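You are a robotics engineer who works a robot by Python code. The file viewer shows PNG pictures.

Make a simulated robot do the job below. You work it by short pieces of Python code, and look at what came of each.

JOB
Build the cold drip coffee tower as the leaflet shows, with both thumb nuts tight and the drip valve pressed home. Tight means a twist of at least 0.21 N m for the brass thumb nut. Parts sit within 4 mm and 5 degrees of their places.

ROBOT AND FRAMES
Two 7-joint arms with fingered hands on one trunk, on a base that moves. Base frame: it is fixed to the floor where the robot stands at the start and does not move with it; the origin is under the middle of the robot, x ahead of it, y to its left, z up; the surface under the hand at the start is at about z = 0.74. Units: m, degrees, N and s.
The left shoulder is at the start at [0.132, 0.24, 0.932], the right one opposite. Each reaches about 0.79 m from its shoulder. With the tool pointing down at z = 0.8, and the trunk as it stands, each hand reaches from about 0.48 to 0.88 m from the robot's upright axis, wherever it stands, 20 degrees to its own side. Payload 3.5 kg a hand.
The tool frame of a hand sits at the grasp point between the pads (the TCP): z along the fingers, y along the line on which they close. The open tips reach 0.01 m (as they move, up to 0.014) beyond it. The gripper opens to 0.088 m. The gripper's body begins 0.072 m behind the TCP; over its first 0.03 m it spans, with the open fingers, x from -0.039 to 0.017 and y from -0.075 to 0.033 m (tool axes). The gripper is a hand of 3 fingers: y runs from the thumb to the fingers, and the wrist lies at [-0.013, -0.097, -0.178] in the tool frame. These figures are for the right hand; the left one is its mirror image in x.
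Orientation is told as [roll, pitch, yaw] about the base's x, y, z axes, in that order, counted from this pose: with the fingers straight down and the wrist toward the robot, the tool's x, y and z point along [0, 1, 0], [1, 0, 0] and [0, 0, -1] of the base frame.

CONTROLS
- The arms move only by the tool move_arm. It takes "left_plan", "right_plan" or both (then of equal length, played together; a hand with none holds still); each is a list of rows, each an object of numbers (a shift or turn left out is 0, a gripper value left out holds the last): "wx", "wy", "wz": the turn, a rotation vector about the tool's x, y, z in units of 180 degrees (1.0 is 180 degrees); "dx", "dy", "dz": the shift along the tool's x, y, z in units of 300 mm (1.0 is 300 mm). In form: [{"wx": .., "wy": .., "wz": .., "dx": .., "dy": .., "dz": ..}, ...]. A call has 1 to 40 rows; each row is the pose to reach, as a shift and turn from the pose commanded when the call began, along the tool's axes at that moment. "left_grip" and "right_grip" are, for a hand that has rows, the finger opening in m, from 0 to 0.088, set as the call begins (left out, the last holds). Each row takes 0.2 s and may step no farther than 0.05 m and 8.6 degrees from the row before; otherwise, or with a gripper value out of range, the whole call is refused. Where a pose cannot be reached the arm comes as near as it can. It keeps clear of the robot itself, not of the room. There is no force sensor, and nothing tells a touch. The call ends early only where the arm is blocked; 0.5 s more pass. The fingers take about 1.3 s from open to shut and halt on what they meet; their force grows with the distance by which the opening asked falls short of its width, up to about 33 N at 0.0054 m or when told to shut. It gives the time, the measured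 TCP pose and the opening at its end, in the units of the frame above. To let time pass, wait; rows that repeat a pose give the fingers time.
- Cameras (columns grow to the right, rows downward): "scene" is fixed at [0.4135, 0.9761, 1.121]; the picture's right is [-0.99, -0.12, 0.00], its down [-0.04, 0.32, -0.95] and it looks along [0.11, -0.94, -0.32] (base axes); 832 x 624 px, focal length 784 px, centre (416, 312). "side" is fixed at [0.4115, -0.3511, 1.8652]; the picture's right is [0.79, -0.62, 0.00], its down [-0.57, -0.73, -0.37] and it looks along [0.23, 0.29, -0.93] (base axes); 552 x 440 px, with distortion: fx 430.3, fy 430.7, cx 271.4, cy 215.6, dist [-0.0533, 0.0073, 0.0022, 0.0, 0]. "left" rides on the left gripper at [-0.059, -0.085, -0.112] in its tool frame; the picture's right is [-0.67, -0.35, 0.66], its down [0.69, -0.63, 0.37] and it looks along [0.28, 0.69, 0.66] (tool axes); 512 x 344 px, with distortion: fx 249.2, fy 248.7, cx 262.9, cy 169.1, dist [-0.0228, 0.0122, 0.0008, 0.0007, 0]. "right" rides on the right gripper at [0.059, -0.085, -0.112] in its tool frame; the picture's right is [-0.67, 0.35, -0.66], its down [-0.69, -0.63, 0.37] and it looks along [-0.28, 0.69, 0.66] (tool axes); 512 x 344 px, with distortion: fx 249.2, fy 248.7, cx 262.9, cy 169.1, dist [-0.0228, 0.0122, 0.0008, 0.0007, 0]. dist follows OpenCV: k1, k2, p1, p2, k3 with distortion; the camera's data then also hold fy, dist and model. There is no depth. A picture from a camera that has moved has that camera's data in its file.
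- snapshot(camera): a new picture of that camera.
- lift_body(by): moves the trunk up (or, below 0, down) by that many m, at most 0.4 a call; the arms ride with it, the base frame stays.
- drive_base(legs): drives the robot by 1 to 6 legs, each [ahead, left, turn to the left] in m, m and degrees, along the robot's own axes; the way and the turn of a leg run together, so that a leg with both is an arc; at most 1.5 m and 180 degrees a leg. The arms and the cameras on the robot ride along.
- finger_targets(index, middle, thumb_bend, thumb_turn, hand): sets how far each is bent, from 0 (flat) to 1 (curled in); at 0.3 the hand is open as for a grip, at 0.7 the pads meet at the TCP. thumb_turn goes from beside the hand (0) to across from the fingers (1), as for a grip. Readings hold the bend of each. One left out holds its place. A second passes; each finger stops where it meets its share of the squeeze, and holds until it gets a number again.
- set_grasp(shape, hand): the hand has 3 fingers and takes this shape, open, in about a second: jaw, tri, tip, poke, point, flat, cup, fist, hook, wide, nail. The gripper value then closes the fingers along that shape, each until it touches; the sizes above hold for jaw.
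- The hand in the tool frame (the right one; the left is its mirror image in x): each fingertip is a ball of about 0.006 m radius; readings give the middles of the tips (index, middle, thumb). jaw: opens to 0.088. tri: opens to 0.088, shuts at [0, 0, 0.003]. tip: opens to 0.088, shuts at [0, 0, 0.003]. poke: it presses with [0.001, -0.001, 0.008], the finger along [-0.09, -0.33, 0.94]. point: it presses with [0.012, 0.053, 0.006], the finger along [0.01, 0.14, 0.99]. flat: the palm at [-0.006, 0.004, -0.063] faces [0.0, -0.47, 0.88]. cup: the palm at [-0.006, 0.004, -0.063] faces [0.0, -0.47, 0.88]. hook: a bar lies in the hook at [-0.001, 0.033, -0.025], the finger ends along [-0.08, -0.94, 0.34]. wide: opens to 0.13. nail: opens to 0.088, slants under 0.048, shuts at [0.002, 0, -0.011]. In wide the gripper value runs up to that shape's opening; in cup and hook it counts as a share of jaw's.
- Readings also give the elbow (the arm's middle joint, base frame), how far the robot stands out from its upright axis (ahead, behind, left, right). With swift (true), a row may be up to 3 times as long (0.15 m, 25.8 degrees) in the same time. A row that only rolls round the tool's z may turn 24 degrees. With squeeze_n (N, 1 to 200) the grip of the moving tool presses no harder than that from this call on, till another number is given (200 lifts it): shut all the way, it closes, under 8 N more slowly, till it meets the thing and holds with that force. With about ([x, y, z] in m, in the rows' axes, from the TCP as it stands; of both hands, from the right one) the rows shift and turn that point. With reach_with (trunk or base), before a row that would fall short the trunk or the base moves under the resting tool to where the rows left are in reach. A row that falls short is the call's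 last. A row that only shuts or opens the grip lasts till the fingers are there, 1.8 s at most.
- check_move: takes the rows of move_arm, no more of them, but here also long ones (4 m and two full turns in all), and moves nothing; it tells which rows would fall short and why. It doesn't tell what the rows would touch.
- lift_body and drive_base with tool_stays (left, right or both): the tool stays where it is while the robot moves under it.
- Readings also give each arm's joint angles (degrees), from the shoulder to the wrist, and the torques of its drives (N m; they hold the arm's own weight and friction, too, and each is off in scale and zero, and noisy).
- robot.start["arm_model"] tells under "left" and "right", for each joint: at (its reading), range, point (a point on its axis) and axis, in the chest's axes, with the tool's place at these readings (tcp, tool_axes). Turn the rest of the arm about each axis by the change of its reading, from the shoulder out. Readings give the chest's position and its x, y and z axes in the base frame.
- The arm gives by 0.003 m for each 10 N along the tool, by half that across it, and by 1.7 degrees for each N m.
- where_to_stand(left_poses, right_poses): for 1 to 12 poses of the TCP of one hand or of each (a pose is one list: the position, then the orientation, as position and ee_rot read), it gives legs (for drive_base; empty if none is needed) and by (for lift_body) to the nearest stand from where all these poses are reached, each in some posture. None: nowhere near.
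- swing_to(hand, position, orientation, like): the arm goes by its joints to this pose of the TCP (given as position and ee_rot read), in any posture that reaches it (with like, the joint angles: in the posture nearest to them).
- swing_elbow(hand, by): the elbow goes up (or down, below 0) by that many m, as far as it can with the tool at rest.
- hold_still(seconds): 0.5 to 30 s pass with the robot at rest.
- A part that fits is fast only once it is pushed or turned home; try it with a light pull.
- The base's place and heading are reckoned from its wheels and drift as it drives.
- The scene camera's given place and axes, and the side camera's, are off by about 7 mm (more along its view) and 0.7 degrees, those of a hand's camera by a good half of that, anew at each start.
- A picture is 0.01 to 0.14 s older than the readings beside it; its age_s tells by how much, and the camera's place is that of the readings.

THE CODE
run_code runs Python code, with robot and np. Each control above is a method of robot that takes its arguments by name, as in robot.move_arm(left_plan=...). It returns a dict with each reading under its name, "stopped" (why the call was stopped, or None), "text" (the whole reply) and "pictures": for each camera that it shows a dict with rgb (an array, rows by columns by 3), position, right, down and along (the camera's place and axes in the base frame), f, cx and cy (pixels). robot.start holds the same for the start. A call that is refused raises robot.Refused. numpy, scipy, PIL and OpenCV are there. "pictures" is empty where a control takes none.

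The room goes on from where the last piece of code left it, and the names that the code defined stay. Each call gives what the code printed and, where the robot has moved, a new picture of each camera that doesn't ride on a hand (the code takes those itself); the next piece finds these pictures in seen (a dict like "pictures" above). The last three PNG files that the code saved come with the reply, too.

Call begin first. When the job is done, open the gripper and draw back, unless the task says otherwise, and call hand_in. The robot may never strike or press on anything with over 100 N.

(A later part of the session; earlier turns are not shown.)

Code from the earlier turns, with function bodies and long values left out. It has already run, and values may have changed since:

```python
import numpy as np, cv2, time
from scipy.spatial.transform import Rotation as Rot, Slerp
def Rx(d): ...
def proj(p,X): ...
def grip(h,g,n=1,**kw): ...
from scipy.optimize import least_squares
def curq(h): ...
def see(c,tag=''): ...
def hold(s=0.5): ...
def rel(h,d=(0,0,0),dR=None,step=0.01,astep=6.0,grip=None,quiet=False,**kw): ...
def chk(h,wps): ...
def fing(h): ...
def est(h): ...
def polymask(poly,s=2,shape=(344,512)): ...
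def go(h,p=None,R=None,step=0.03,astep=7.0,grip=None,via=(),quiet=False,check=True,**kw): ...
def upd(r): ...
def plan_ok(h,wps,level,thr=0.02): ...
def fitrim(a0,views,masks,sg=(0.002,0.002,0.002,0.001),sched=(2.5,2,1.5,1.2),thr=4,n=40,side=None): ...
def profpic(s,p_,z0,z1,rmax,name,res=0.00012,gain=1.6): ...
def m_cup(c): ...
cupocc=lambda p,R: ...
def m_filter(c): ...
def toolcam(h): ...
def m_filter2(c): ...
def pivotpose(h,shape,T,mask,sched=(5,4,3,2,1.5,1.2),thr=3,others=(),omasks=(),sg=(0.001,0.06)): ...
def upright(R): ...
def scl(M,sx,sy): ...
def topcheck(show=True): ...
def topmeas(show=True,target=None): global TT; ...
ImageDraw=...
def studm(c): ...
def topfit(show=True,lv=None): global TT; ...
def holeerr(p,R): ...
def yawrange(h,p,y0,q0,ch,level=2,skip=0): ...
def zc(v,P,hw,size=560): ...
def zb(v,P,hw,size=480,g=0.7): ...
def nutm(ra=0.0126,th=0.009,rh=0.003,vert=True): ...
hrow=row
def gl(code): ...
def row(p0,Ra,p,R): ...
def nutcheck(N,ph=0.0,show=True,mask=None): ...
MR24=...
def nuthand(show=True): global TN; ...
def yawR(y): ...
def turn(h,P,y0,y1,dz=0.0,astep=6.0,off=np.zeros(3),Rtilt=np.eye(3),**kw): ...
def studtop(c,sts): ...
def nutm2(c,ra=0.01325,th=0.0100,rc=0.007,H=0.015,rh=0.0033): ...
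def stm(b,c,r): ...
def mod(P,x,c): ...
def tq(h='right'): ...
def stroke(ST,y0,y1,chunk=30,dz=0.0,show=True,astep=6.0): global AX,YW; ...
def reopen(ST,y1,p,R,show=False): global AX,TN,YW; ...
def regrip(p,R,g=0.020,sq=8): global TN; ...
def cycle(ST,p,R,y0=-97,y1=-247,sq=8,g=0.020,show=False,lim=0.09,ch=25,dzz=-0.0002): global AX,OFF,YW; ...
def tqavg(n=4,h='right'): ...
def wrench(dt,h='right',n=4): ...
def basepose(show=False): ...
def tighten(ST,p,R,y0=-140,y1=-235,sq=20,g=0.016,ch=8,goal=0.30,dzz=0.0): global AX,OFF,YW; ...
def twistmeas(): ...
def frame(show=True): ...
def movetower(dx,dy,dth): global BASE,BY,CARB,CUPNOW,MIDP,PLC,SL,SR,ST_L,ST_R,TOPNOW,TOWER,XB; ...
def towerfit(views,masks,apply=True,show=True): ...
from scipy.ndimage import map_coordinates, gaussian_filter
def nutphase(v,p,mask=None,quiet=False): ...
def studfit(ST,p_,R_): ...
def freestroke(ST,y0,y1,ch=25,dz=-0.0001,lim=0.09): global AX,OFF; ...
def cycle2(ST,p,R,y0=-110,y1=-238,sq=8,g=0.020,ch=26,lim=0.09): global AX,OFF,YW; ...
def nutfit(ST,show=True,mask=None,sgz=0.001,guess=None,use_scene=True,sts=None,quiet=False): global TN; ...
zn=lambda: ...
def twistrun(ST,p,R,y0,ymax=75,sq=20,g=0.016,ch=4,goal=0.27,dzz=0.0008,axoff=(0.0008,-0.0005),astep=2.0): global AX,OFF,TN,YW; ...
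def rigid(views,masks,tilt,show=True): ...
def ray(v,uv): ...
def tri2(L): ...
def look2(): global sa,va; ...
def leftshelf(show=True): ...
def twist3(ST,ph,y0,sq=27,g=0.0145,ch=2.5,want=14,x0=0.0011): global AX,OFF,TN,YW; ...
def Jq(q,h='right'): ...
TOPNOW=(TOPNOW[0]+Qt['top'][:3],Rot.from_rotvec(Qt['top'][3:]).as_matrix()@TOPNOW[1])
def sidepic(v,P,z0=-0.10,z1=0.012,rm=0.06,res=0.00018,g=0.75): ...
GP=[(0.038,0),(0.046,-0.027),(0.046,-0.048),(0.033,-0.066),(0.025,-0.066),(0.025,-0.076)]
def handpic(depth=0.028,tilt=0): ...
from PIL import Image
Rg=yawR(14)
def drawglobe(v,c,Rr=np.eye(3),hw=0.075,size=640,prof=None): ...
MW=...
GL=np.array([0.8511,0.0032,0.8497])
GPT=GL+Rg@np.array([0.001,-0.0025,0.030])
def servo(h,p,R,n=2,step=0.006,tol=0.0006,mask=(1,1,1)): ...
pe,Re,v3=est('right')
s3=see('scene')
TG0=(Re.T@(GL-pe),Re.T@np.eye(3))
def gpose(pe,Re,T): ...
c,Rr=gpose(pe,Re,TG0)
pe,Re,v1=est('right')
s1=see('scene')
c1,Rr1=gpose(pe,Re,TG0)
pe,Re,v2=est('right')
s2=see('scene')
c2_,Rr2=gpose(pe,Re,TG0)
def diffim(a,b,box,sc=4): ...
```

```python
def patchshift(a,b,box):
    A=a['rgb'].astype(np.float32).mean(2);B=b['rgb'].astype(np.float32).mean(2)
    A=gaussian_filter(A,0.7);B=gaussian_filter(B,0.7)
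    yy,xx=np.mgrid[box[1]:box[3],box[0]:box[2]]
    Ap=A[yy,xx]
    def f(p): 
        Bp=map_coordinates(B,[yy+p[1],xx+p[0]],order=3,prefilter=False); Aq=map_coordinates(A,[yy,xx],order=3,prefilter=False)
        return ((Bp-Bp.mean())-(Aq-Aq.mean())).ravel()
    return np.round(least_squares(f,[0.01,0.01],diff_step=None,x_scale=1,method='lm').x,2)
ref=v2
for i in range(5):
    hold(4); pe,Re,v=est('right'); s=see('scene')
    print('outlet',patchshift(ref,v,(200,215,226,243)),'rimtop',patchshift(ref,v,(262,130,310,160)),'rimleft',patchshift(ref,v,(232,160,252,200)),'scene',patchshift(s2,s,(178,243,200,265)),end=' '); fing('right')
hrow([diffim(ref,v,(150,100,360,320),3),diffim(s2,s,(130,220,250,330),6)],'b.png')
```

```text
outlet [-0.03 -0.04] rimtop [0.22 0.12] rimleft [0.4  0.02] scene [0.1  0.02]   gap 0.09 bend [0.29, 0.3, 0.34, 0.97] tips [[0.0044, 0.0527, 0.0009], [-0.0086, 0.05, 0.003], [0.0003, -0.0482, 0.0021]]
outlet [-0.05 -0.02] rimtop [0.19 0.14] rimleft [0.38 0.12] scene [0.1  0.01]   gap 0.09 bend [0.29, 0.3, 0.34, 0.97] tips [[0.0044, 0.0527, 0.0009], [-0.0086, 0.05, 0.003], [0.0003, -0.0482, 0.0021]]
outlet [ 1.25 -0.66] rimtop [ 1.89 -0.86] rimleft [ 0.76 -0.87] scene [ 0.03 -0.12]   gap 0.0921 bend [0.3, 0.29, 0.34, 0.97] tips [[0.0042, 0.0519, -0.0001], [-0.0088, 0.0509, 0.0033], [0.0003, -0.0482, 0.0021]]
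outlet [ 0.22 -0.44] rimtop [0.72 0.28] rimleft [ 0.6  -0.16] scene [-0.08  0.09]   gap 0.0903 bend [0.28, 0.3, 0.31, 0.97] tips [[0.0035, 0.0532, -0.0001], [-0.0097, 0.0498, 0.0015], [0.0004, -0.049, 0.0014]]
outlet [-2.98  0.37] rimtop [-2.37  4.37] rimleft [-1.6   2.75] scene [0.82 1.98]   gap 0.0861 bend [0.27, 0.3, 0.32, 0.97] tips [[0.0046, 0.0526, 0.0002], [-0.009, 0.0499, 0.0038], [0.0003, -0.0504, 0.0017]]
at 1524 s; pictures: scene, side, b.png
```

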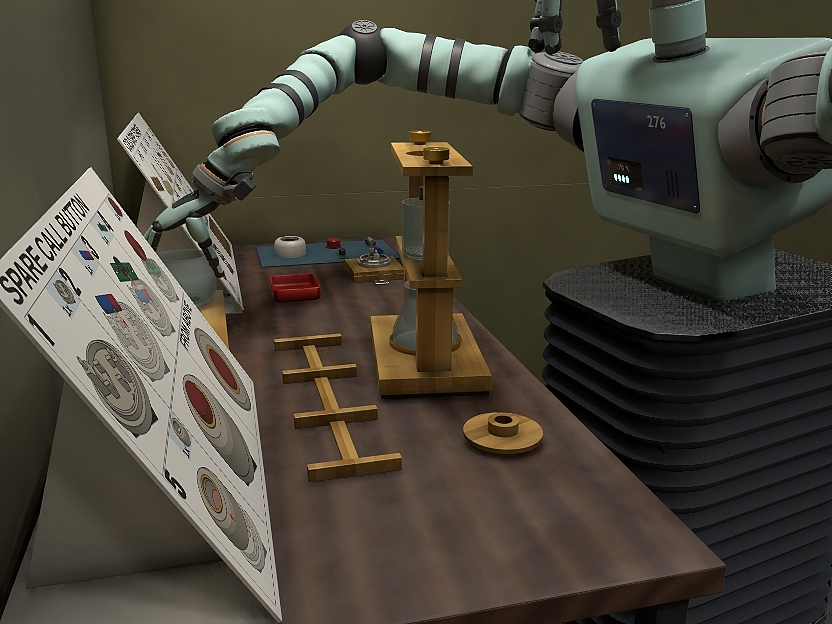

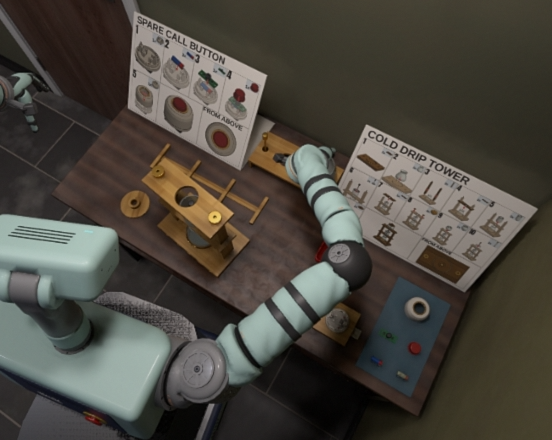

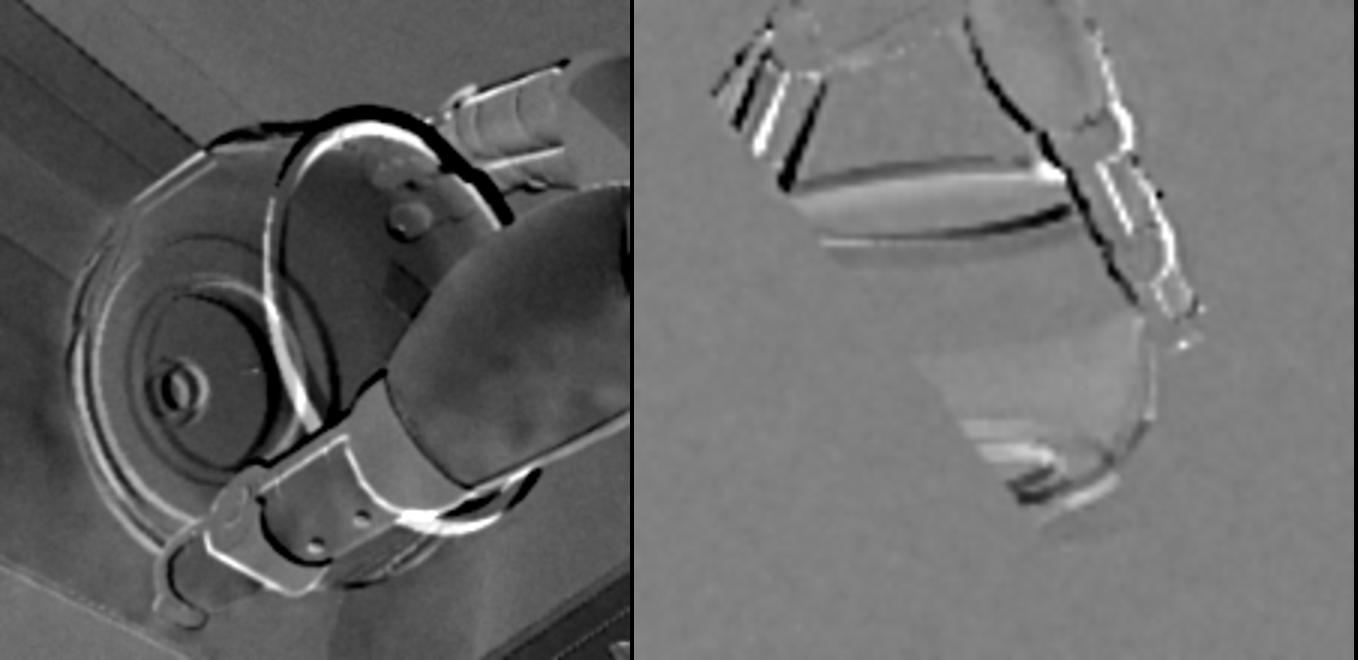

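```python
rel('right',(0,0,-0.0045),step=0.002); hold(0.5)
grip('right',0.103,n=5,squeeze_n=8); hold(0.5)
pe,Re,v=est('right'); print((pe-GPT)*1e3)
out=fitrim(np.array([*GL,0.038]),[v],[MW])
GPT=GL+Rg@np.array([0.001,-0.0015,0.032])
pe,Re,v1=servo('right',GPT,Rg,n=2,step=0.003)
grip('right',0.0865,n=6,squeeze_n=14); hold(1.0); fing('right'); pe,Re,v2=est('right'); s2=see('scene')
TG0=(Re.T@(GL-pe),Re.T@np.eye(3)); print(TG0[0]*1e3)
hrow([drawglobe(v,GL),drawglobe(v2,GL),drawglobe(s2,GL)],'a.png')
```

```text
[ 1.0379 -0.0494  4.5313]
n 15 med|r| 0.061 inl 1.0
[0.8515 0.003  0.8499 0.0378] [1.35 0.73 1.24 0.56]
servo err mm [-1.1  0.1  1.7] deg [-0.24  0.13 -0.02]
  gap 0.0892 bend [0.28, 0.32, 0.38, 0.97] tips [[0.0061, 0.0509, 0.0025], [-0.0091, 0.0482, 0.0031], [-0.0003, -0.049, 0.0007]]
[ -3.7503   1.0912 -29.111 ]
at 1535 s; pictures: scene, side, a.png
```

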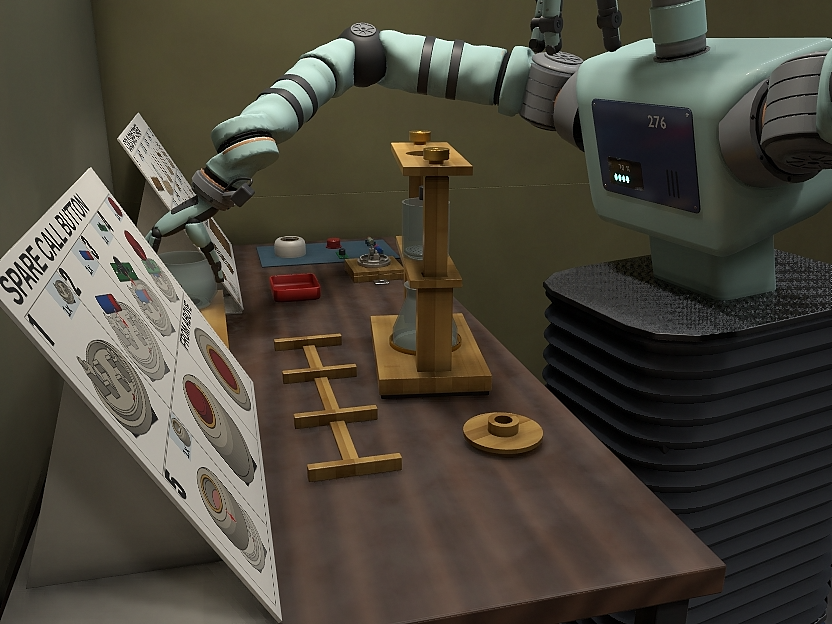

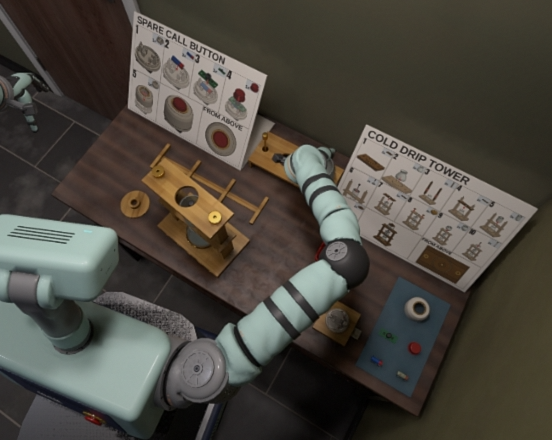

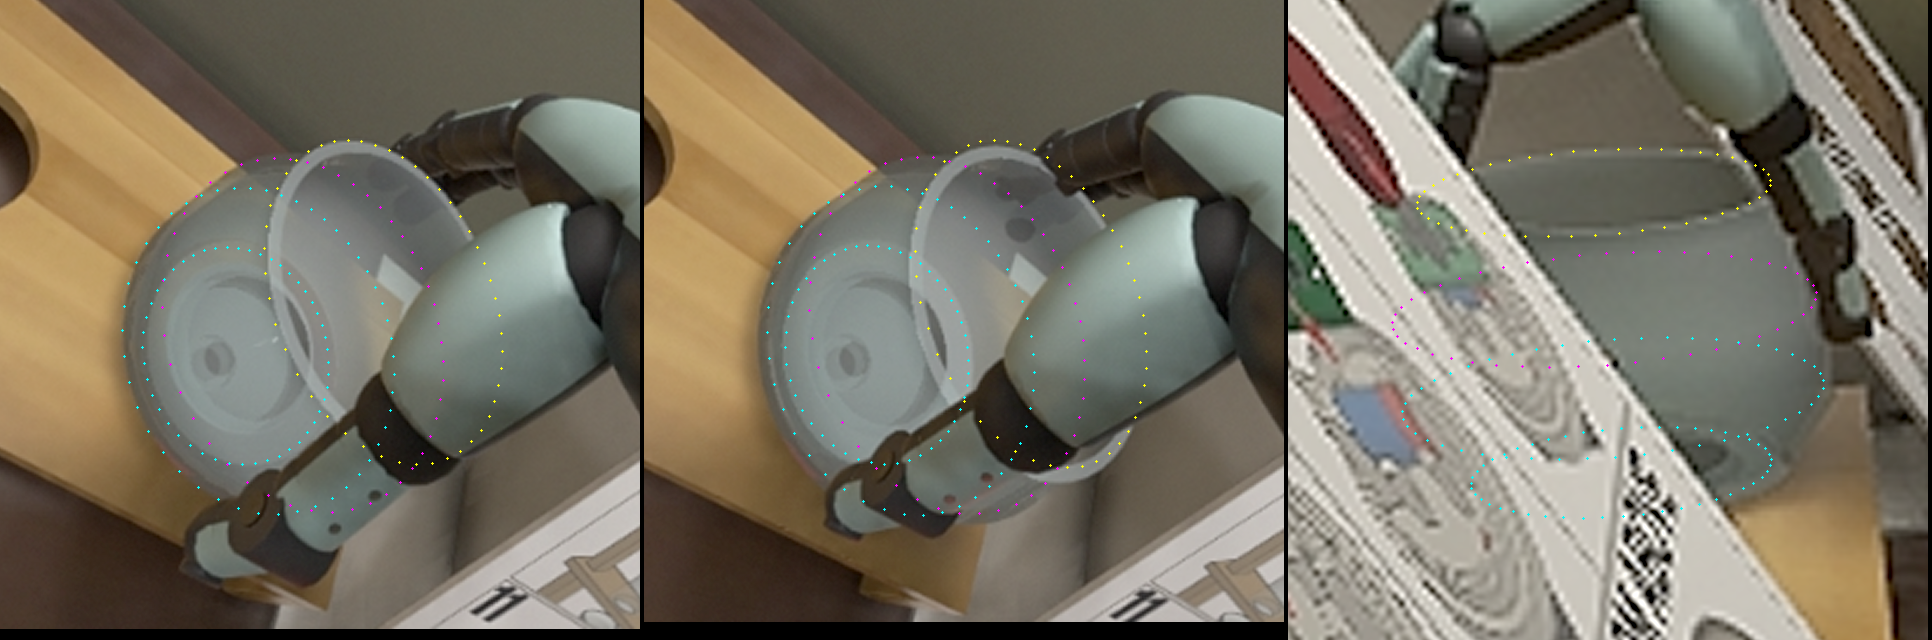

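```python
rel('right',(0,0,0.003),step=0.002); rel('right',(0,0,0.004),step=0.002); hold(0.8); fing('right')
pe,Re,ref=est('right'); s2=see('scene'); print((pe-GPT)*1e3)
def monitor(n,dt=3):
    for i in range(n):
        hold(dt); pe,Re,v=est('right'); s=see('scene')
        print('outlet',patchshift(ref,v,(200,215,226,243)),'rimtop',patchshift(ref,v,(255,130,290,160)),'scene',patchshift(s2,s,(178,243,200,265)),end=' '); fing('right')
    return pe,Re,v,s
pe,Re,v,s=monitor(10)
c1,Rr1=gpose(pe,Re,TG0)
hrow([drawglobe(ref,c1,Rr1),drawglobe(v,c1,Rr1),drawglobe(s,c1,Rr1)],'a.png')
```

```text
gap 0.0844 bend [0.33, 0.31, 0.34, 0.97] tips [[0.0062, 0.0491, 0.0023], [-0.0096, 0.0487, 0.0029], [0.0001, -0.0478, 0.0028]]
[-0.663  1.243  7.85 ]
outlet [-0.65  2.36] rimtop [-1.51  0.94] scene [-0.68  0.11]   gap 0.0874 bend [0.32, 0.31, 0.32, 0.97] tips [[0.0062, 0.0491, 0.0023], [-0.01, 0.0489, 0.0039], [-0.0001, -0.0506, 0.0014]]
outlet [-0.61  3.14] rimtop [-1.6   1.38] scene [-1.15  0.14]   gap 0.0867 bend [0.31, 0.31, 0.19, 0.97] tips [[0.005, 0.0492, 0.002], [-0.0094, 0.0491, 0.0036], [0.0, -0.0507, 0.0013]]
outlet [-0.66  3.09] rimtop [-1.88  1.33] scene [-0.95  0.12]   gap 0.0874 bend [0.32, 0.31, 0.32, 0.97] tips [[0.006, 0.0496, 0.0017], [-0.0094, 0.0491, 0.0036], [0.0009, -0.0508, 0.0012]]
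outlet [-0.96  3.77] rimtop [-1.93  1.93] scene [-0.16  0.19]   gap 0.0888 bend [0.32, 0.31, 0.33, 0.97] tips [[0.0055, 0.0485, 0.0026], [-0.0086, 0.049, 0.0033], [0.0014, -0.0484, 0.0016]]
outlet [-0.94  3.78] rimtop [-2.39  1.75] scene [-0.48  0.13]   gap 0.0877 bend [0.32, 0.31, 0.31, 0.97] tips [[0.0061, 0.0489, 0.0017], [-0.0086, 0.049, 0.0033], [0.0014, -0.0484, 0.0016]]
outlet [-0.92  4.24] rimtop [-2.76  1.71] scene [-1.59  0.17]   gap 0.0871 bend [0.32, 0.3, 0.18, 0.97] tips [[0.0061, 0.0489, 0.0017], [-0.0094, 0.0498, 0.0026], [0.0009, -0.0512, 0.0012]]
outlet [-1.19  4.38] rimtop [-2.59  2.12] scene [-0.63  0.09]   gap 0.0888 bend [0.33, 0.31, 0.31, 0.97] tips [[0.0042, 0.0486, 0.0016], [-0.0098, 0.0489, 0.003], [0.0012, -0.049, 0.0024]]
outlet [-0.71  3.75] rimtop [-3.32  1.07] scene [-3.21  0.59]   gap 0.0876 bend [0.32, 0.3, 0.1, 0.97] tips [[0.0057, 0.0489, 0.0016], [-0.0092, 0.0506, 0.0026], [0.0012, -0.049, 0.0015]]
outlet [-0.88  4.27] rimtop [-3.95  1.13] scene [-2.36  0.44]   gap 0.0869 bend [0.32, 0.3, 0.19, 0.94] tips [[0.0057, 0.0489, 0.0016], [-0.0092, 0.0506, 0.0026], [0.0002, -0.0489, 0.0022]]
outlet [-1.59  4.79] rimtop [-3.18  1.98] scene [-0.25  0.21]   gap 0.0799 bend [0.33, 0.31, 0.34, 0.97] tips [[0.0065, 0.0484, 0.0019], [-0.0092, 0.0488, 0.0028], [0.0007, -0.0476, 0.0011]]
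at 1568 s; pictures: scene, side, a.png
```

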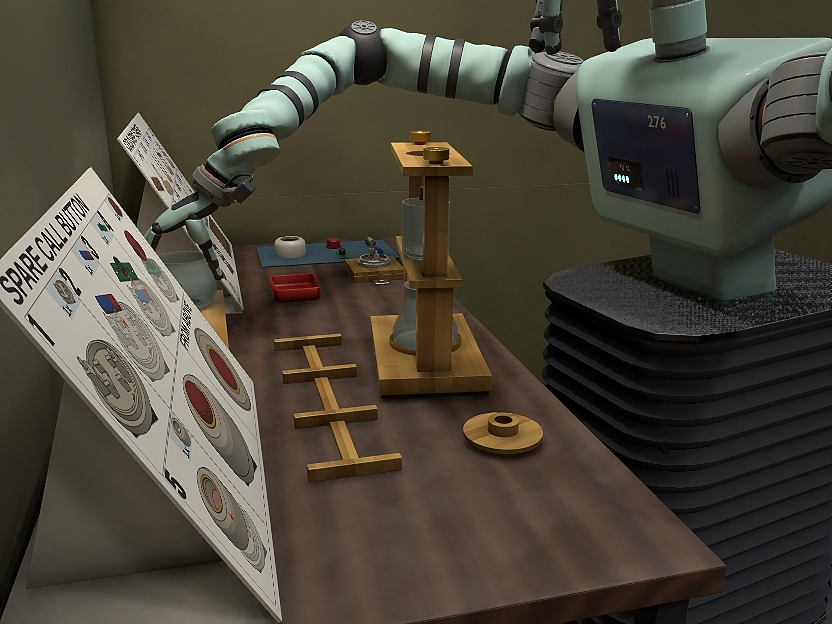

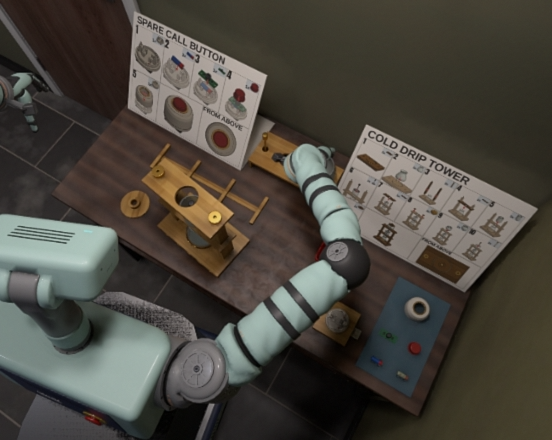

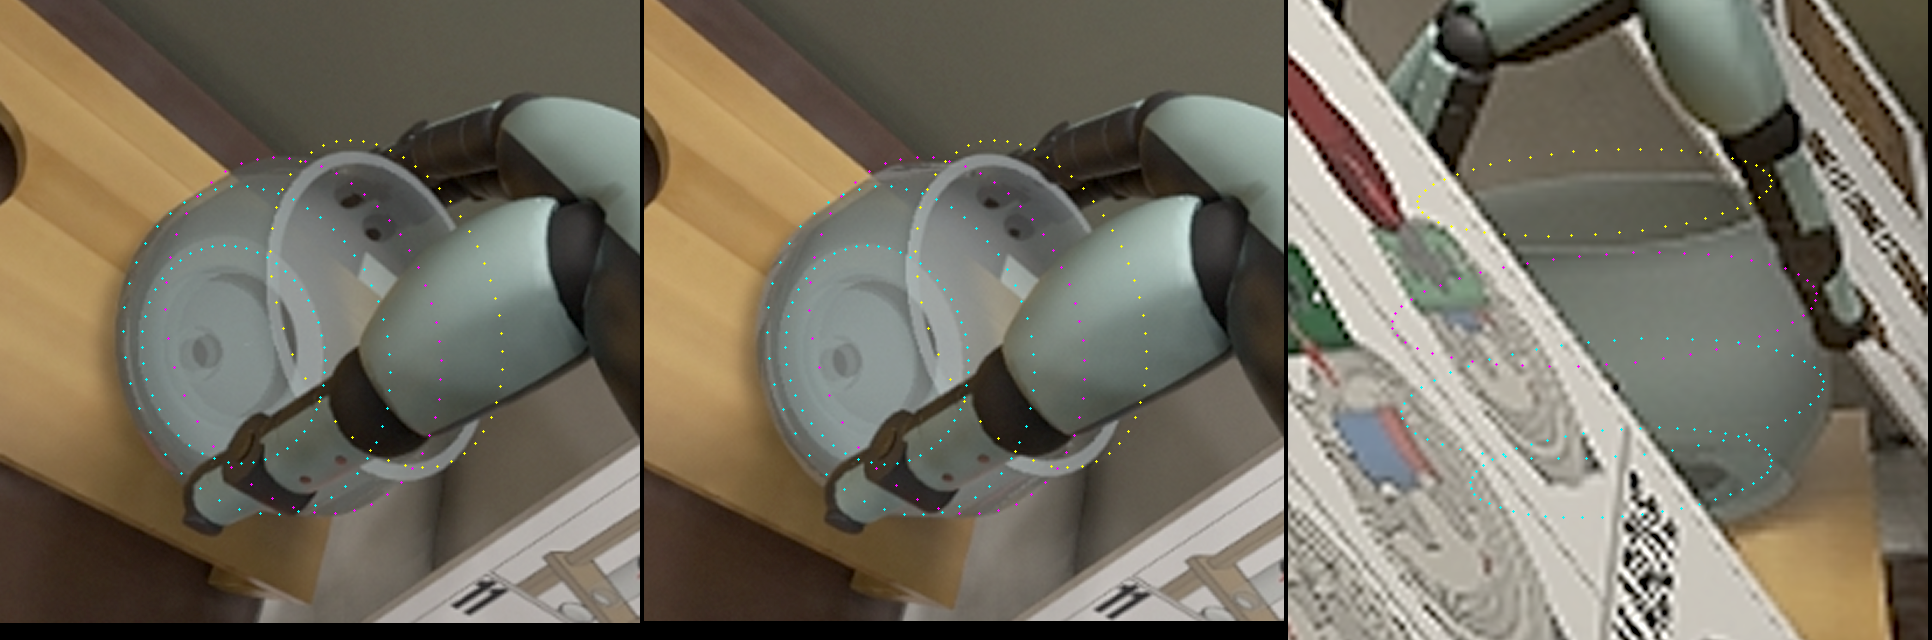

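```python
grip('right',0.106,n=5,squeeze_n=8); hold(0.5)
rel('right',(0,0,0.06),step=0.01); hold(0.5)
pe,Re,v=est('right'); out=fitrim(np.array([*GL,0.038]),[v],[MW]); im0=drawglobe(v,GL)
go('right',np.array([0.78,-0.04,1.04]),yawR(20),via=[(np.array([GL[0]-0.01,GL[1],0.95]),Rg)])
upd(robot.set_grasp(shape='tri',hand='right'))
def inpic(depth,tilt=0,size=480):
    pe,Re,v=est('right'); s=see('scene')
    res=0.00025; W=int(0.12/res); H=int(0.13/res)
    yy=(np.arange(W)-W/2)*res; zz=-0.085+np.arange(H)*res
    Y,Z=np.meshgrid(yy,zz); X=pe+(Re@np.stack([0*Y.ravel(),Y.ravel(),Z.ravel()])).T
    uv=proj(s,X); img=np.stack([map_coordinates(s['rgb'][...,k].astype(float),[uv[:,1],uv[:,0]],order=3).reshape(H,W) for k in range(3)],-1)
    im=Image.fromarray((255*(np.clip(img,0,255)/255)**0.7).astype(np.uint8)); d=ImageDraw.Draw(im)
    px=lambda y,z:(y/res+W/2,(z+0.085)/res)
    for sg in (-1,1):
        d.line([px(sg*(r_-0.0025),-depth-z_) for r_,z_ in GP[:4]],fill=(255,255,0))
    return im
ims=[]
for g in (0.040,0.050,0.060,0.070):
    grip('right',g,n=4); hold(0.5); fing('right'); ims.append(inpic(0.02))
hrow(ims,'a.png'); im0.save('b.png')
```

```text
n 30 med|r| 0.073 inl 0.93
[0.8518 0.0032 0.8501 0.0379] [1.11 0.66 1.53 0.41]
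  off by [-4.4 -3.   1. ] [0.28 0.1  0.27]
  gap 0.0403 bend [0.51, 0.52, 0.52, 1.0] tips [[0.0078, 0.0256, 0.0048], [-0.0075, 0.0263, 0.0028], [0.0008, -0.0274, 0.0028]]
  gap 0.0497 bend [0.47, 0.47, 0.48, 1.0] tips [[0.0076, 0.0316, 0.0033], [-0.0072, 0.031, 0.0034], [-0.0003, -0.032, 0.0035]]
  gap 0.0596 bend [0.43, 0.43, 0.43, 0.99] tips [[0.0063, 0.0362, 0.0039], [-0.0076, 0.0356, 0.0031], [-0.0001, -0.0362, 0.0037]]
  gap 0.0708 bend [0.38, 0.39, 0.38, 0.99] tips [[0.0079, 0.0399, 0.0048], [-0.007, 0.0415, 0.0031], [0.0004, -0.0415, 0.0022]]
at 1582 s; pictures: scene, side, a.png, b.png
```

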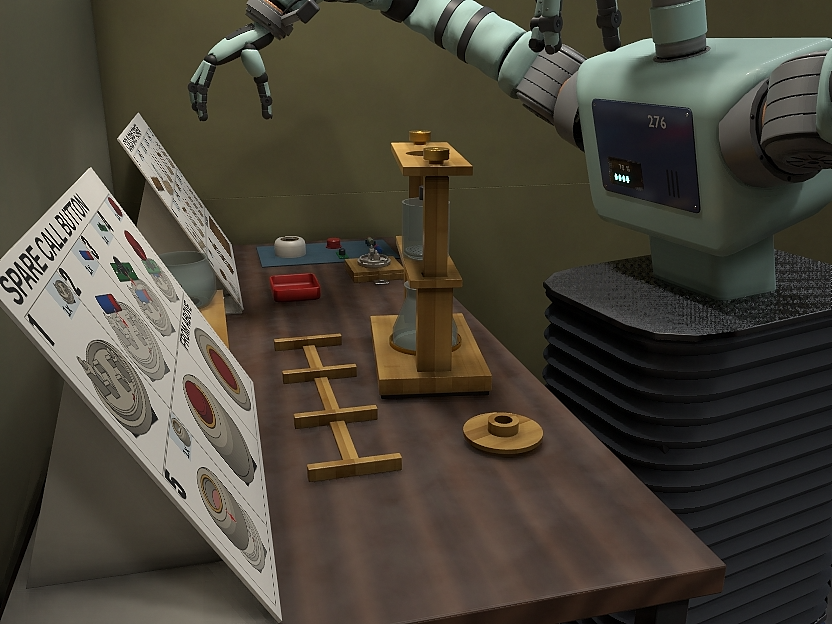

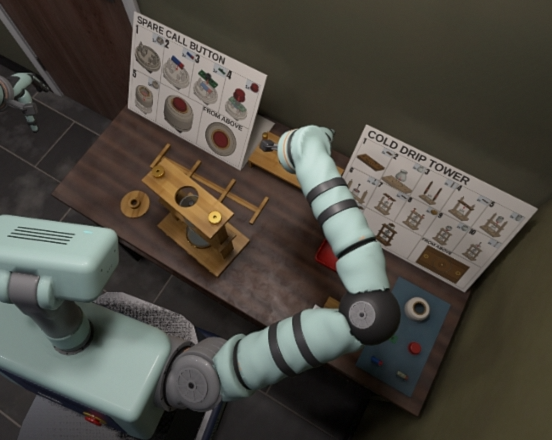

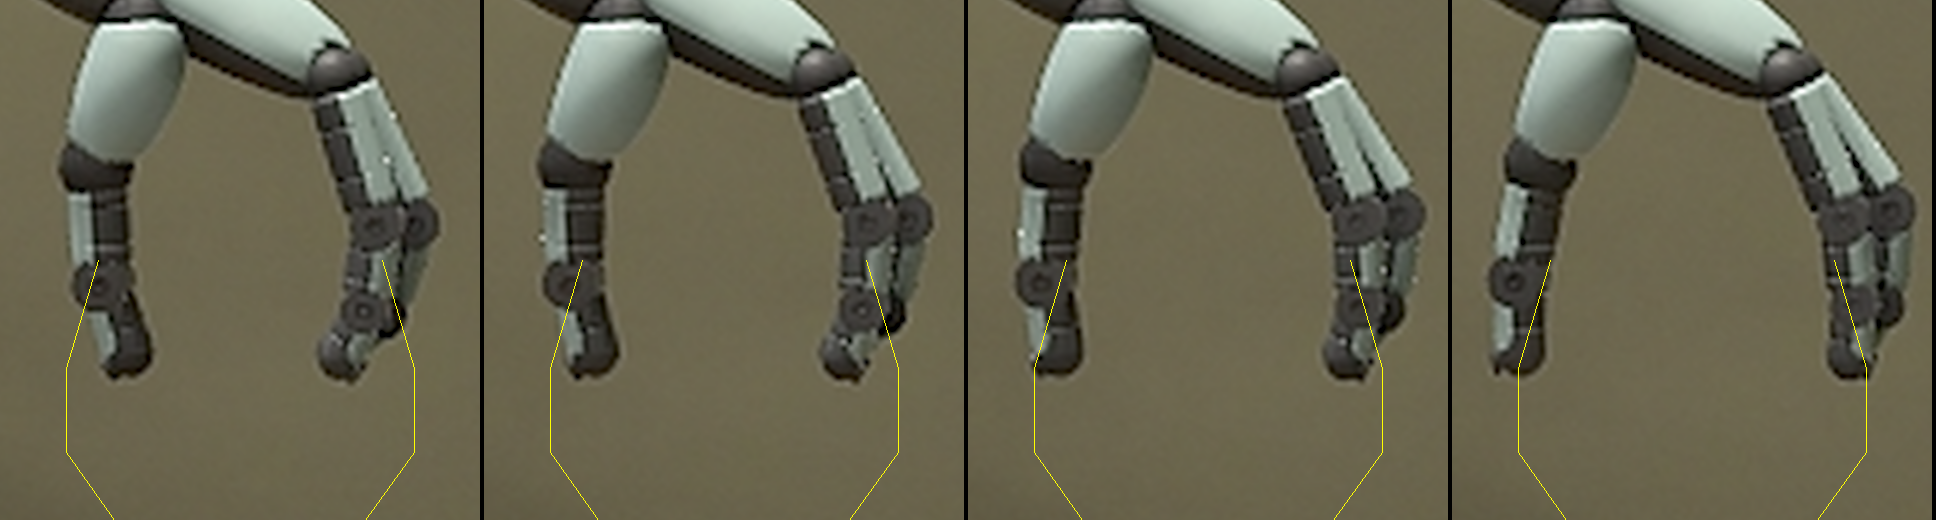

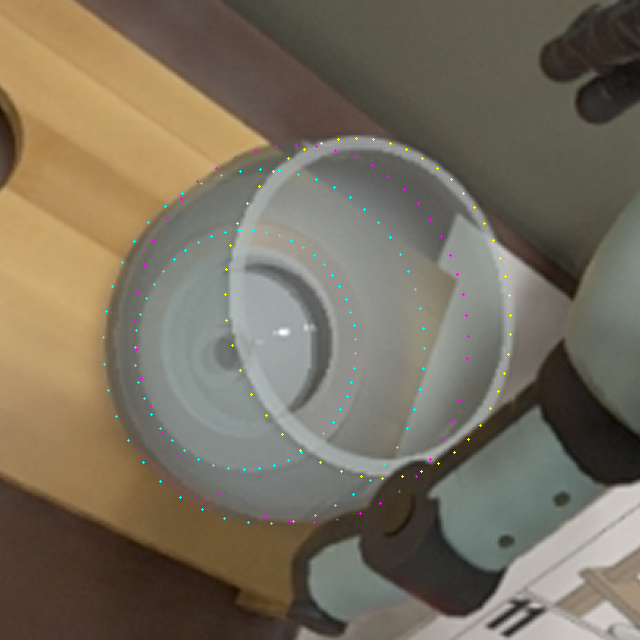

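```python
GL=np.array([0.8514,0.0032,0.8498])
def pinchpose(c,yaw,tilt,depth=0.016,rmid=0.0414):
    R=yawR(yaw)@Rx(tilt)   # check sign below
    yh=np.array([np.cos(np.radians(yaw)),np.sin(np.radians(yaw)),0])
    P=c-rmid*yh+[0,0,-depth]
    return P-R@np.array([0,0,0.003]),R
p,R=pinchpose(GL,14,8); print(p,R[:,1],R[:,2])
seat=TOPNOW[0]+[0,0,0.066]
q=curq('right'); print(q)
for yaw in (20,0,-20,-40,-60,-80,-100):
    p,R=pinchpose(seat,yaw,8); pu=p+[0,0,0.05]
    wps=[(np.array([0.70,-0.04,1.13]),pinchpose(seat,(yaw+20)/2,8)[1]),(pu,R),(p,R)]
    print(yaw,np.round(p,3),chk('right',wps).split('\n')[0][:230]); plan_ok('right',wps,2)
```

```text
[ 0.8116 -0.0067  0.8368] [ 0.9609  0.2396 -0.1392] [-0.135  -0.0337 -0.9903]
[ 134.    80.6 -103.   101.2 -117.8   82.  -142. ]
20 [0.467 0.052 1.059] every row is in reach
  planned clearance tower/leaflets [0.021 0.131] [ 149.   53.  -89.  121. -106.  104. -105.]
0 [0.464 0.066 1.059] every row is in reach
  planned clearance tower/leaflets [0.021 0.13 ] [ 149.   45.  -89.  113. -108.  115.  -93.]
-20 [0.467 0.08  1.059] every row is in reach
  planned clearance tower/leaflets [0.021 0.13 ] [ 149.   39.  -91.  104. -109.  126.  -84.]
-40 [0.474 0.093 1.059] every row is in reach
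  planned clearance tower/leaflets [0.021 0.129] [ 147.   34.  -92.   94. -110.  136.  -76.]
-60 [0.485 0.102 1.059] every row is in reach
  planned clearance tower/leaflets [0.021 0.124] [ 145.   31.  -94.   85. -111.  145.  -68.]
-80 [0.498 0.107 1.059] every row is in reach
  planned clearance tower/leaflets [0.021 0.12 ] [ 142.   29.  -94.   77. -112.  154.  -60.]
-100 [0.512 0.107 1.059] every row is in reach
  planned clearance tower/leaflets [0.021 0.117] [ 142.   29. -100.   71. -101.  150.  -44.]
at 1582 s; pictures: scene, side
```

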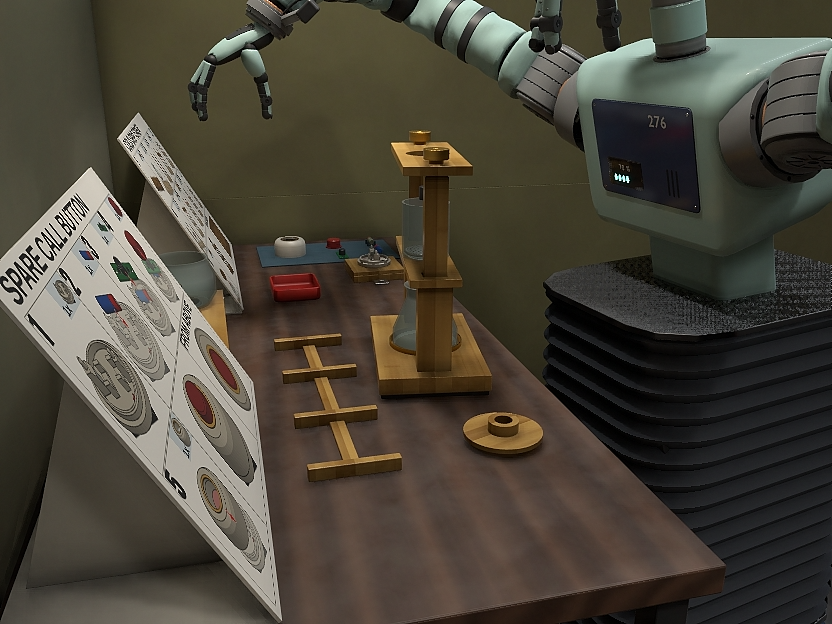

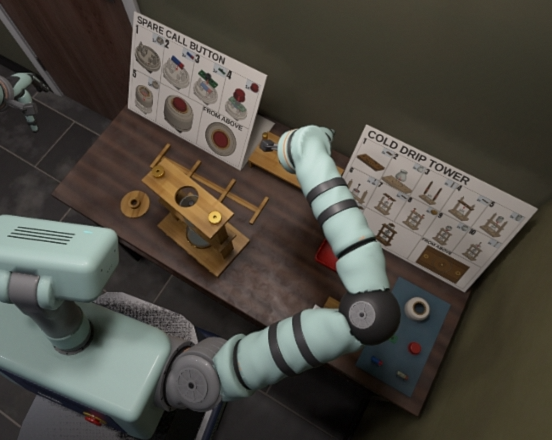

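```python
grip('right',0.026,n=4)
PP_,RP_=pinchpose(GL,10,8)
wps=[(PP_+[0,0,0.10],RP_),(PP_,RP_)]
print(chk('right',wps)); plan_ok('right',wps,2)
go('right',PP_+[0,0,0.10],RP_)
go('right',PP_+[0,0,0.04],RP_,step=0.012)
pe,Re,v1=servo('right',PP_+[0,0,0.035],RP_,n=2)
out=fitrim(np.array([*GL,0.038]),[v1],[MR24])
s1=see('scene')
hrow([drawglobe(v1,GL,hw=0.08),drawglobe(s1,GL,hw=0.09)],'a.png')
```

```text
every row is in reach
right fingertips at the last pose, as now bent (base frame): [[0.824, -0.001, 0.832], [0.826, -0.015, 0.832], [0.788, -0.014, 0.838]]
  planned clearance tower/leaflets [0.125 0.042] [ 110.   62. -106.   86. -122.   68. -121.]
  off by [-2.6 -3.2  1.1] [ 0.33 -0.14  0.33]
servo err mm [-0.9 -0.6  2.2] deg [-0.14  0.07 -0.1 ]
n 17 med|r| 0.357 inl 0.71
[0.852  0.003  0.8496 0.0372] [1.25 0.7  1.47 0.42]
at 1590 s; pictures: scene, side, a.png
```

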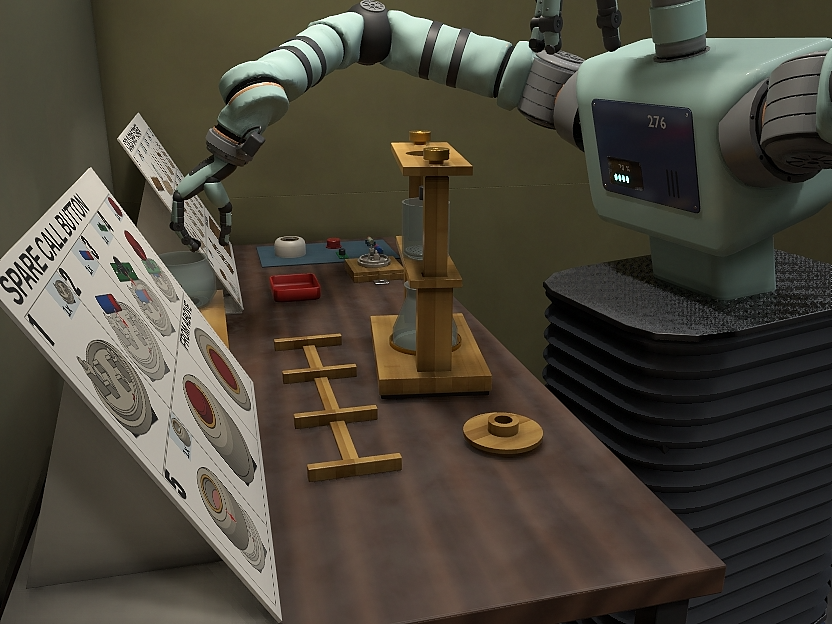

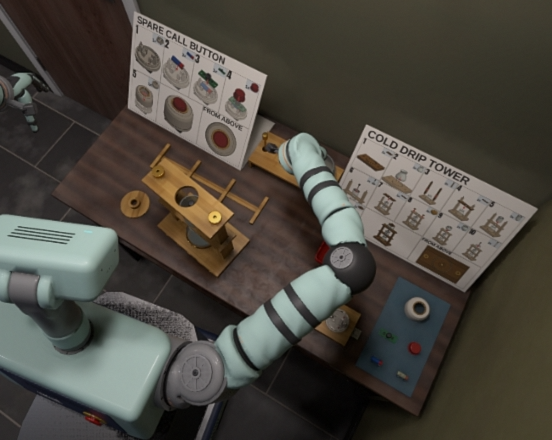

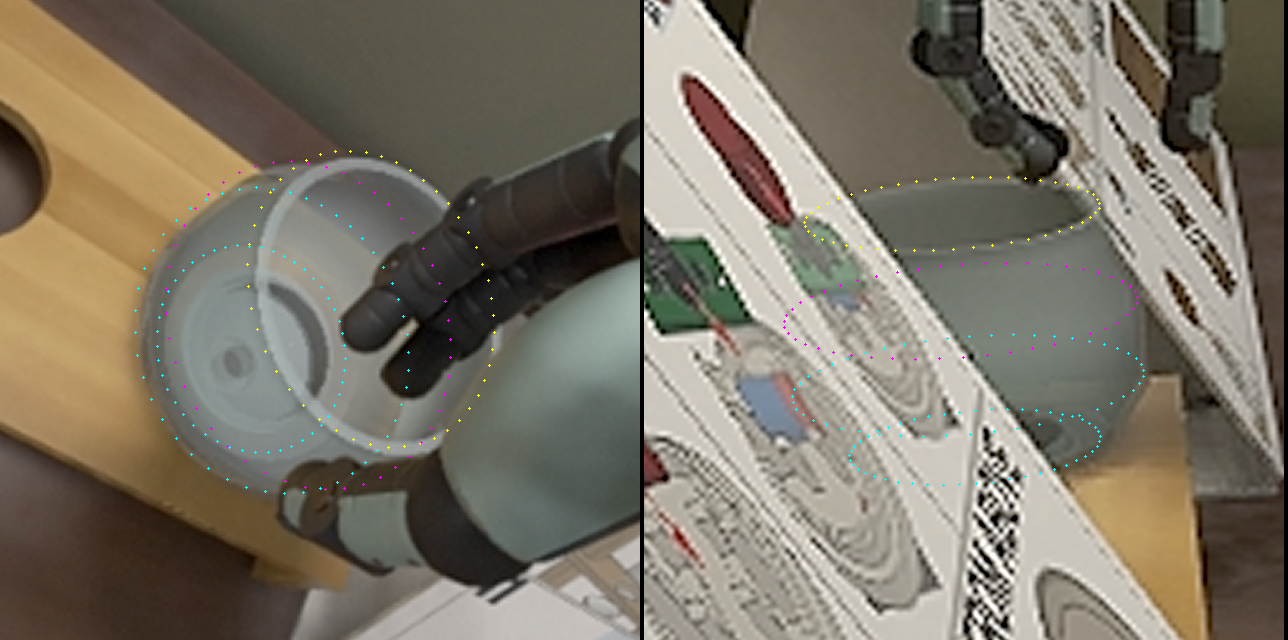

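```python
def gsamples(v,c,R,bodies,rings,sp=3.0):
    a=np.linspace(0,2*np.pi,120,endpoint=False); L=[];Nn=[];K=[]; hulls=[]
    for bi,prof in enumerate(bodies):
        Pl=np.concatenate([np.stack([r_*np.cos(a),r_*np.sin(a),0*a+z_],1) for r_,z_ in prof])
        uv=proj(v,c+Pl@R.T); idx=cv2.convexHull(uv.astype(np.float32),returnPoints=False).ravel()
        H=uv[idx]; Hl=Pl[idx]; cen=H.mean(0)
        d=np.linalg.norm(np.roll(H,-1,0)-H,axis=1); cs=np.r_[0,np.cumsum(d)]
        for t in np.arange(0,cs[-1],sp):
            i=np.searchsorted(cs,t,'right')-1; j=(i+1)%len(H); f=(t-cs[i])/max(d[i],1e-9)
            q=H[i]*(1-f)+H[j]*f
            if any(cv2.pointPolygonTest(h_.astype(np.float32),(float(q[0]),float(q[1])),True)>-1.5 for h_ in hulls): continue
            tg=(H[j]-H[i])/max(d[i],1e-9); n_=np.array([tg[1],-tg[0]]); n_*=np.sign(n_@(q-cen))
            L.append(Hl[i]*(1-f)+Hl[j]*f); Nn.append(n_); K.append(0)
        hulls.append(H)
    for r_,z_,kind in rings:
        b=np.linspace(0,2*np.pi,70,endpoint=False)
        Pl=np.stack([r_*np.cos(b),r_*np.sin(b),0*b+z_],1); uv=proj(v,c+Pl@R.T); tg=np.roll(uv,-1,0)-np.roll(uv,1,0); tg/=np.linalg.norm(tg,axis=1)[:,None]
        n_=np.stack([tg[:,1],-tg[:,0]],1); n_*=np.sign(((uv-uv.mean(0))*n_).sum(1))[:,None]
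        L+=list(Pl);Nn+=list(n_);K+=[kind]*len(b)
    return np.array(L),np.array(Nn),np.array(K)
def gmeasure(v,uv,Nn,K,w,mask=None,thr=2.5):
    if 'sm' not in v: v['sm']=np.stack([gaussian_filter(v['rgb'][...,k].astype(float),0.7) for k in range(3)],-1)
    I=v['sm']; Hh,Ww=I.shape[:2]; t=np.arange(-w-1,w+1.01,0.25); out=np.full(len(uv),np.nan)
    for i in range(len(uv)):
        tg=np.array([-Nn[i,1],Nn[i,0]]); Pq=uv[i]+t[:,None]*Nn[i]
        if Pq.min()<1 or Pq[:,0].max()>Ww-2 or Pq[:,1].max()>Hh-2: continue
        if mask is not None and mask[np.round(Pq[:,1]).astype(int),np.round(Pq[:,0]).astype(int)].any(): continue
        pr=np.mean([np.stack([map_coordinates(I[...,k],[(Pq+s_*tg)[:,1],(Pq+s_*tg)[:,0]],order=1) for k in range(3)],-1) for s_ in(-1,0,1)],0)
        g=(pr[4:]-pr[:-4]); tt=t[2:-2]
        gm=np.linalg.norm(g,axis=1)/np.sqrt(3) if K[i]==0 else K[i]*g.mean(1)
        sc=gm*np.exp(-0.5*(tt/(w*1.0))**2); j=np.argmax(sc)
        while 0<j<len(gm)-1 and (gm[j+1]>gm[j] or gm[j-1]>gm[j]): j+= 1 if gm[j+1]>gm[j] else -1
        if j==0 or j==len(gm)-1 or gm[j]<thr: continue
        den=gm[j-1]-2*gm[j]+gm[j+1]; out[i]=tt[j]+(0.25*0.5*(gm[j-1]-gm[j+1])/den if den<0 else 0)
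    return out
GBOD=[GP[:4]]; GRING=[(0.038,0,-1),(0.0354,0,+1)]
def globefit(views,masks,c,R,sg=(0.004,0.1),sched=(5,3,2,1.5),bodies=None,rings=None,verbose=True):
    bodies=bodies or GBOD; c0,R0_=c.copy(),R.copy(); x=np.zeros(5)
    def P_(x): 
        Rr=Rot.from_rotvec([x[3],x[4],0]).as_matrix()@R0_
        return c0+x[:3]+(R0_-Rr)@np.array([0,0,-0.03]),Rr
    for w in sched:
        c,R=P_(x); D=[]
        for v,m in zip(views,masks):
            rg=(rings if rings is not None else GRING) if v['rgb'].shape[0]==344 else []
            L,Nn,K=gsamples(v,c,R,bodies,rg); uv=proj(v,c+L@R.T); o=gmeasure(v,uv,Nn,K,w,m); ok=~np.isnan(o)
            D.append((v,L[ok],Nn[ok],uv[ok]+o[ok,None]*Nn[ok]))
        def f(x):
            c,R=P_(x)
            return np.concatenate([((proj(v,c+L@R.T)-q)*Nn).sum(1)/0.4 for v,L,Nn,q in D if len(L)]+[x[:3]/sg[0],x[3:]/sg[1]])
        rs=least_squares(f,x,loss='cauchy',f_scale=max(1,w/1.5),x_scale=[1e-3]*3+[1e-2]*2); x=rs.x
    c,R=P_(x); sd=np.sqrt(np.diag(np.linalg.inv(rs.jac.T@rs.jac)))
    if verbose: print(' globe n',[len(d[1]) for d in D],'med',round(np.median(np.abs(rs.fun))*0.4,2),'rim',np.round(c,4),'axis tilt xy deg',np.round(np.degrees(R[:2,2]),1),'sd',np.round(sd[:3]*1e3,1),np.round(np.degrees(sd[3:]),1))
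    return c,R,D
MP26=polymask([(470,372),(520,330),(590,275),(650,250),(720,228),(800,235),(1024,300),(1024,688),(520,688),(420,600),(415,545),(500,510),(490,440)])
Image.fromarray(np.where(MR24[...,None],v1['rgb']//2+np.array([100,0,0],np.uint8),v1['rgb'])).resize((1024,688)).save('b.png')
c,Rr,D=globefit([v1],[MR24],GL,np.eye(3),sg=(0.004,0.002))
print((c-GL)*1e3)
hrow([drawglobe(v1,c,Rr,hw=0.08)],'a.png')
```

```text
globe n [139] med 0.33 rim [0.8512 0.001  0.8508] axis tilt xy deg [ 0.9 -0. ] sd [0.2 0.1 0.3] [0.1 0.2]
[-0.1665 -2.2067  1.0011]
at 1590 s; pictures: b.png, a.png
```

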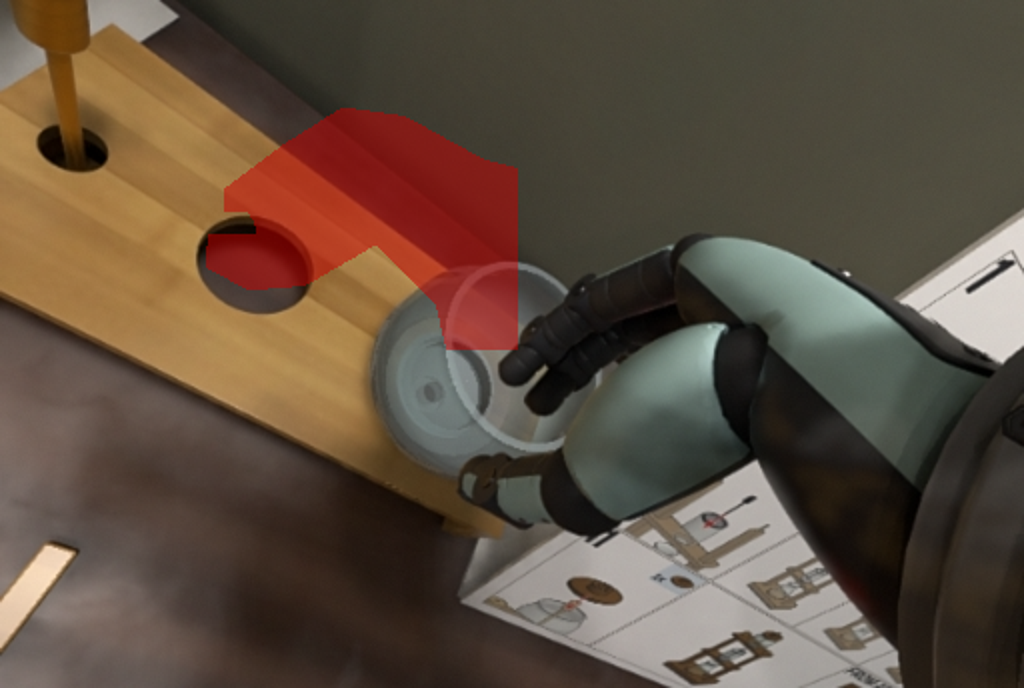

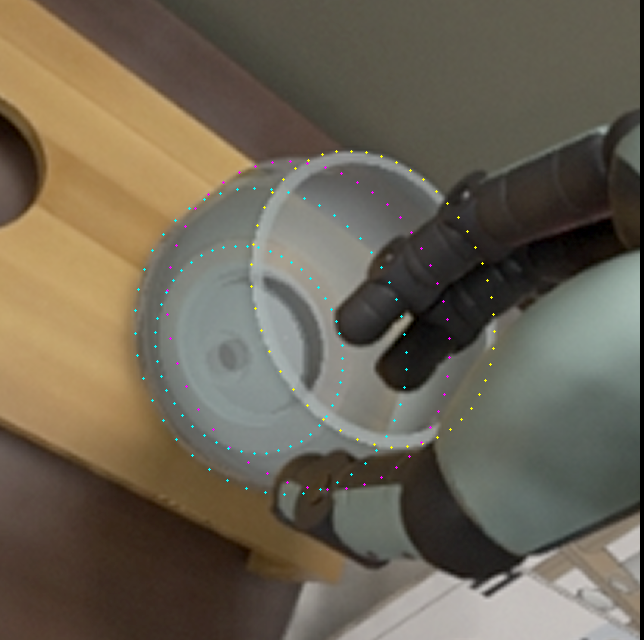

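```python
MP26=polymask([(492,372),(520,320),(575,272),(660,240),(700,226),(800,235),(1024,300),(1024,688),(620,545),(545,540),(470,510),(450,480),(470,448),(555,445),(565,425),(525,420),(518,393)])
c,Rr,D=globefit([v1],[MP26],GL,np.eye(3),sg=(0.004,0.002)); print((c-GL)*1e3)
PP_,RP_=pinchpose(np.array([c[0],c[1],GL[2]]),10,8)
pe,Re,v=est('right')
rel('right',(PP_+[0.002,0,0.010])-pe,step=0.006); hold(0.5)
pe,Re,v2=est('right'); c,Rr,D=globefit([v2],[MP26],c,np.eye(3),sg=(0.004,0.002)); print((c-GL)*1e3)
PP_,RP_=pinchpose(np.array([c[0],c[1],GL[2]]),10,8)
rel('right',PP_-pe,step=0.005); hold(0.5)
pe,Re,v3=est('right'); c,Rr,D=globefit([v3],[MP26],c,np.eye(3),sg=(0.004,0.002)); print((c-GL)*1e3)
PP_,RP_=pinchpose(c,10,8); print('err',(pe-PP_)*1e3, 'in tool',Re.T@(pe-PP_)*1e3)
s3=see('scene')
hrow([drawglobe(v3,c,Rr,hw=0.08),drawglobe(s3,GL,hw=0.08)],'a.png')
```

```text
globe n [132] med 0.25 rim [0.8507 0.0007 0.8516] axis tilt xy deg [ 0.9 -0.1] sd [0.3 0.1 0.4] [0.2 0.2]
[-0.7187 -2.5468  1.8029]
 globe n [121] med 0.26 rim [0.8494 0.0018 0.8501] axis tilt xy deg [ 0.5 -0.3] sd [0.2 0.1 0.3] [0.2 0.2]
[-2.0424 -1.3667  0.3472]
 globe n [120] med 0.21 rim [0.8498 0.0024 0.8501] axis tilt xy deg [ 0.7 -0. ] sd [0.2 0.1 0.3] [0.1 0.2]
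[-1.6127 -0.7577  0.2697]
err [ 0.3149 -0.7339 -0.995 ] in tool [-0.775   0.3235  0.9605]
at 1593 s; pictures: scene, side, a.png
```

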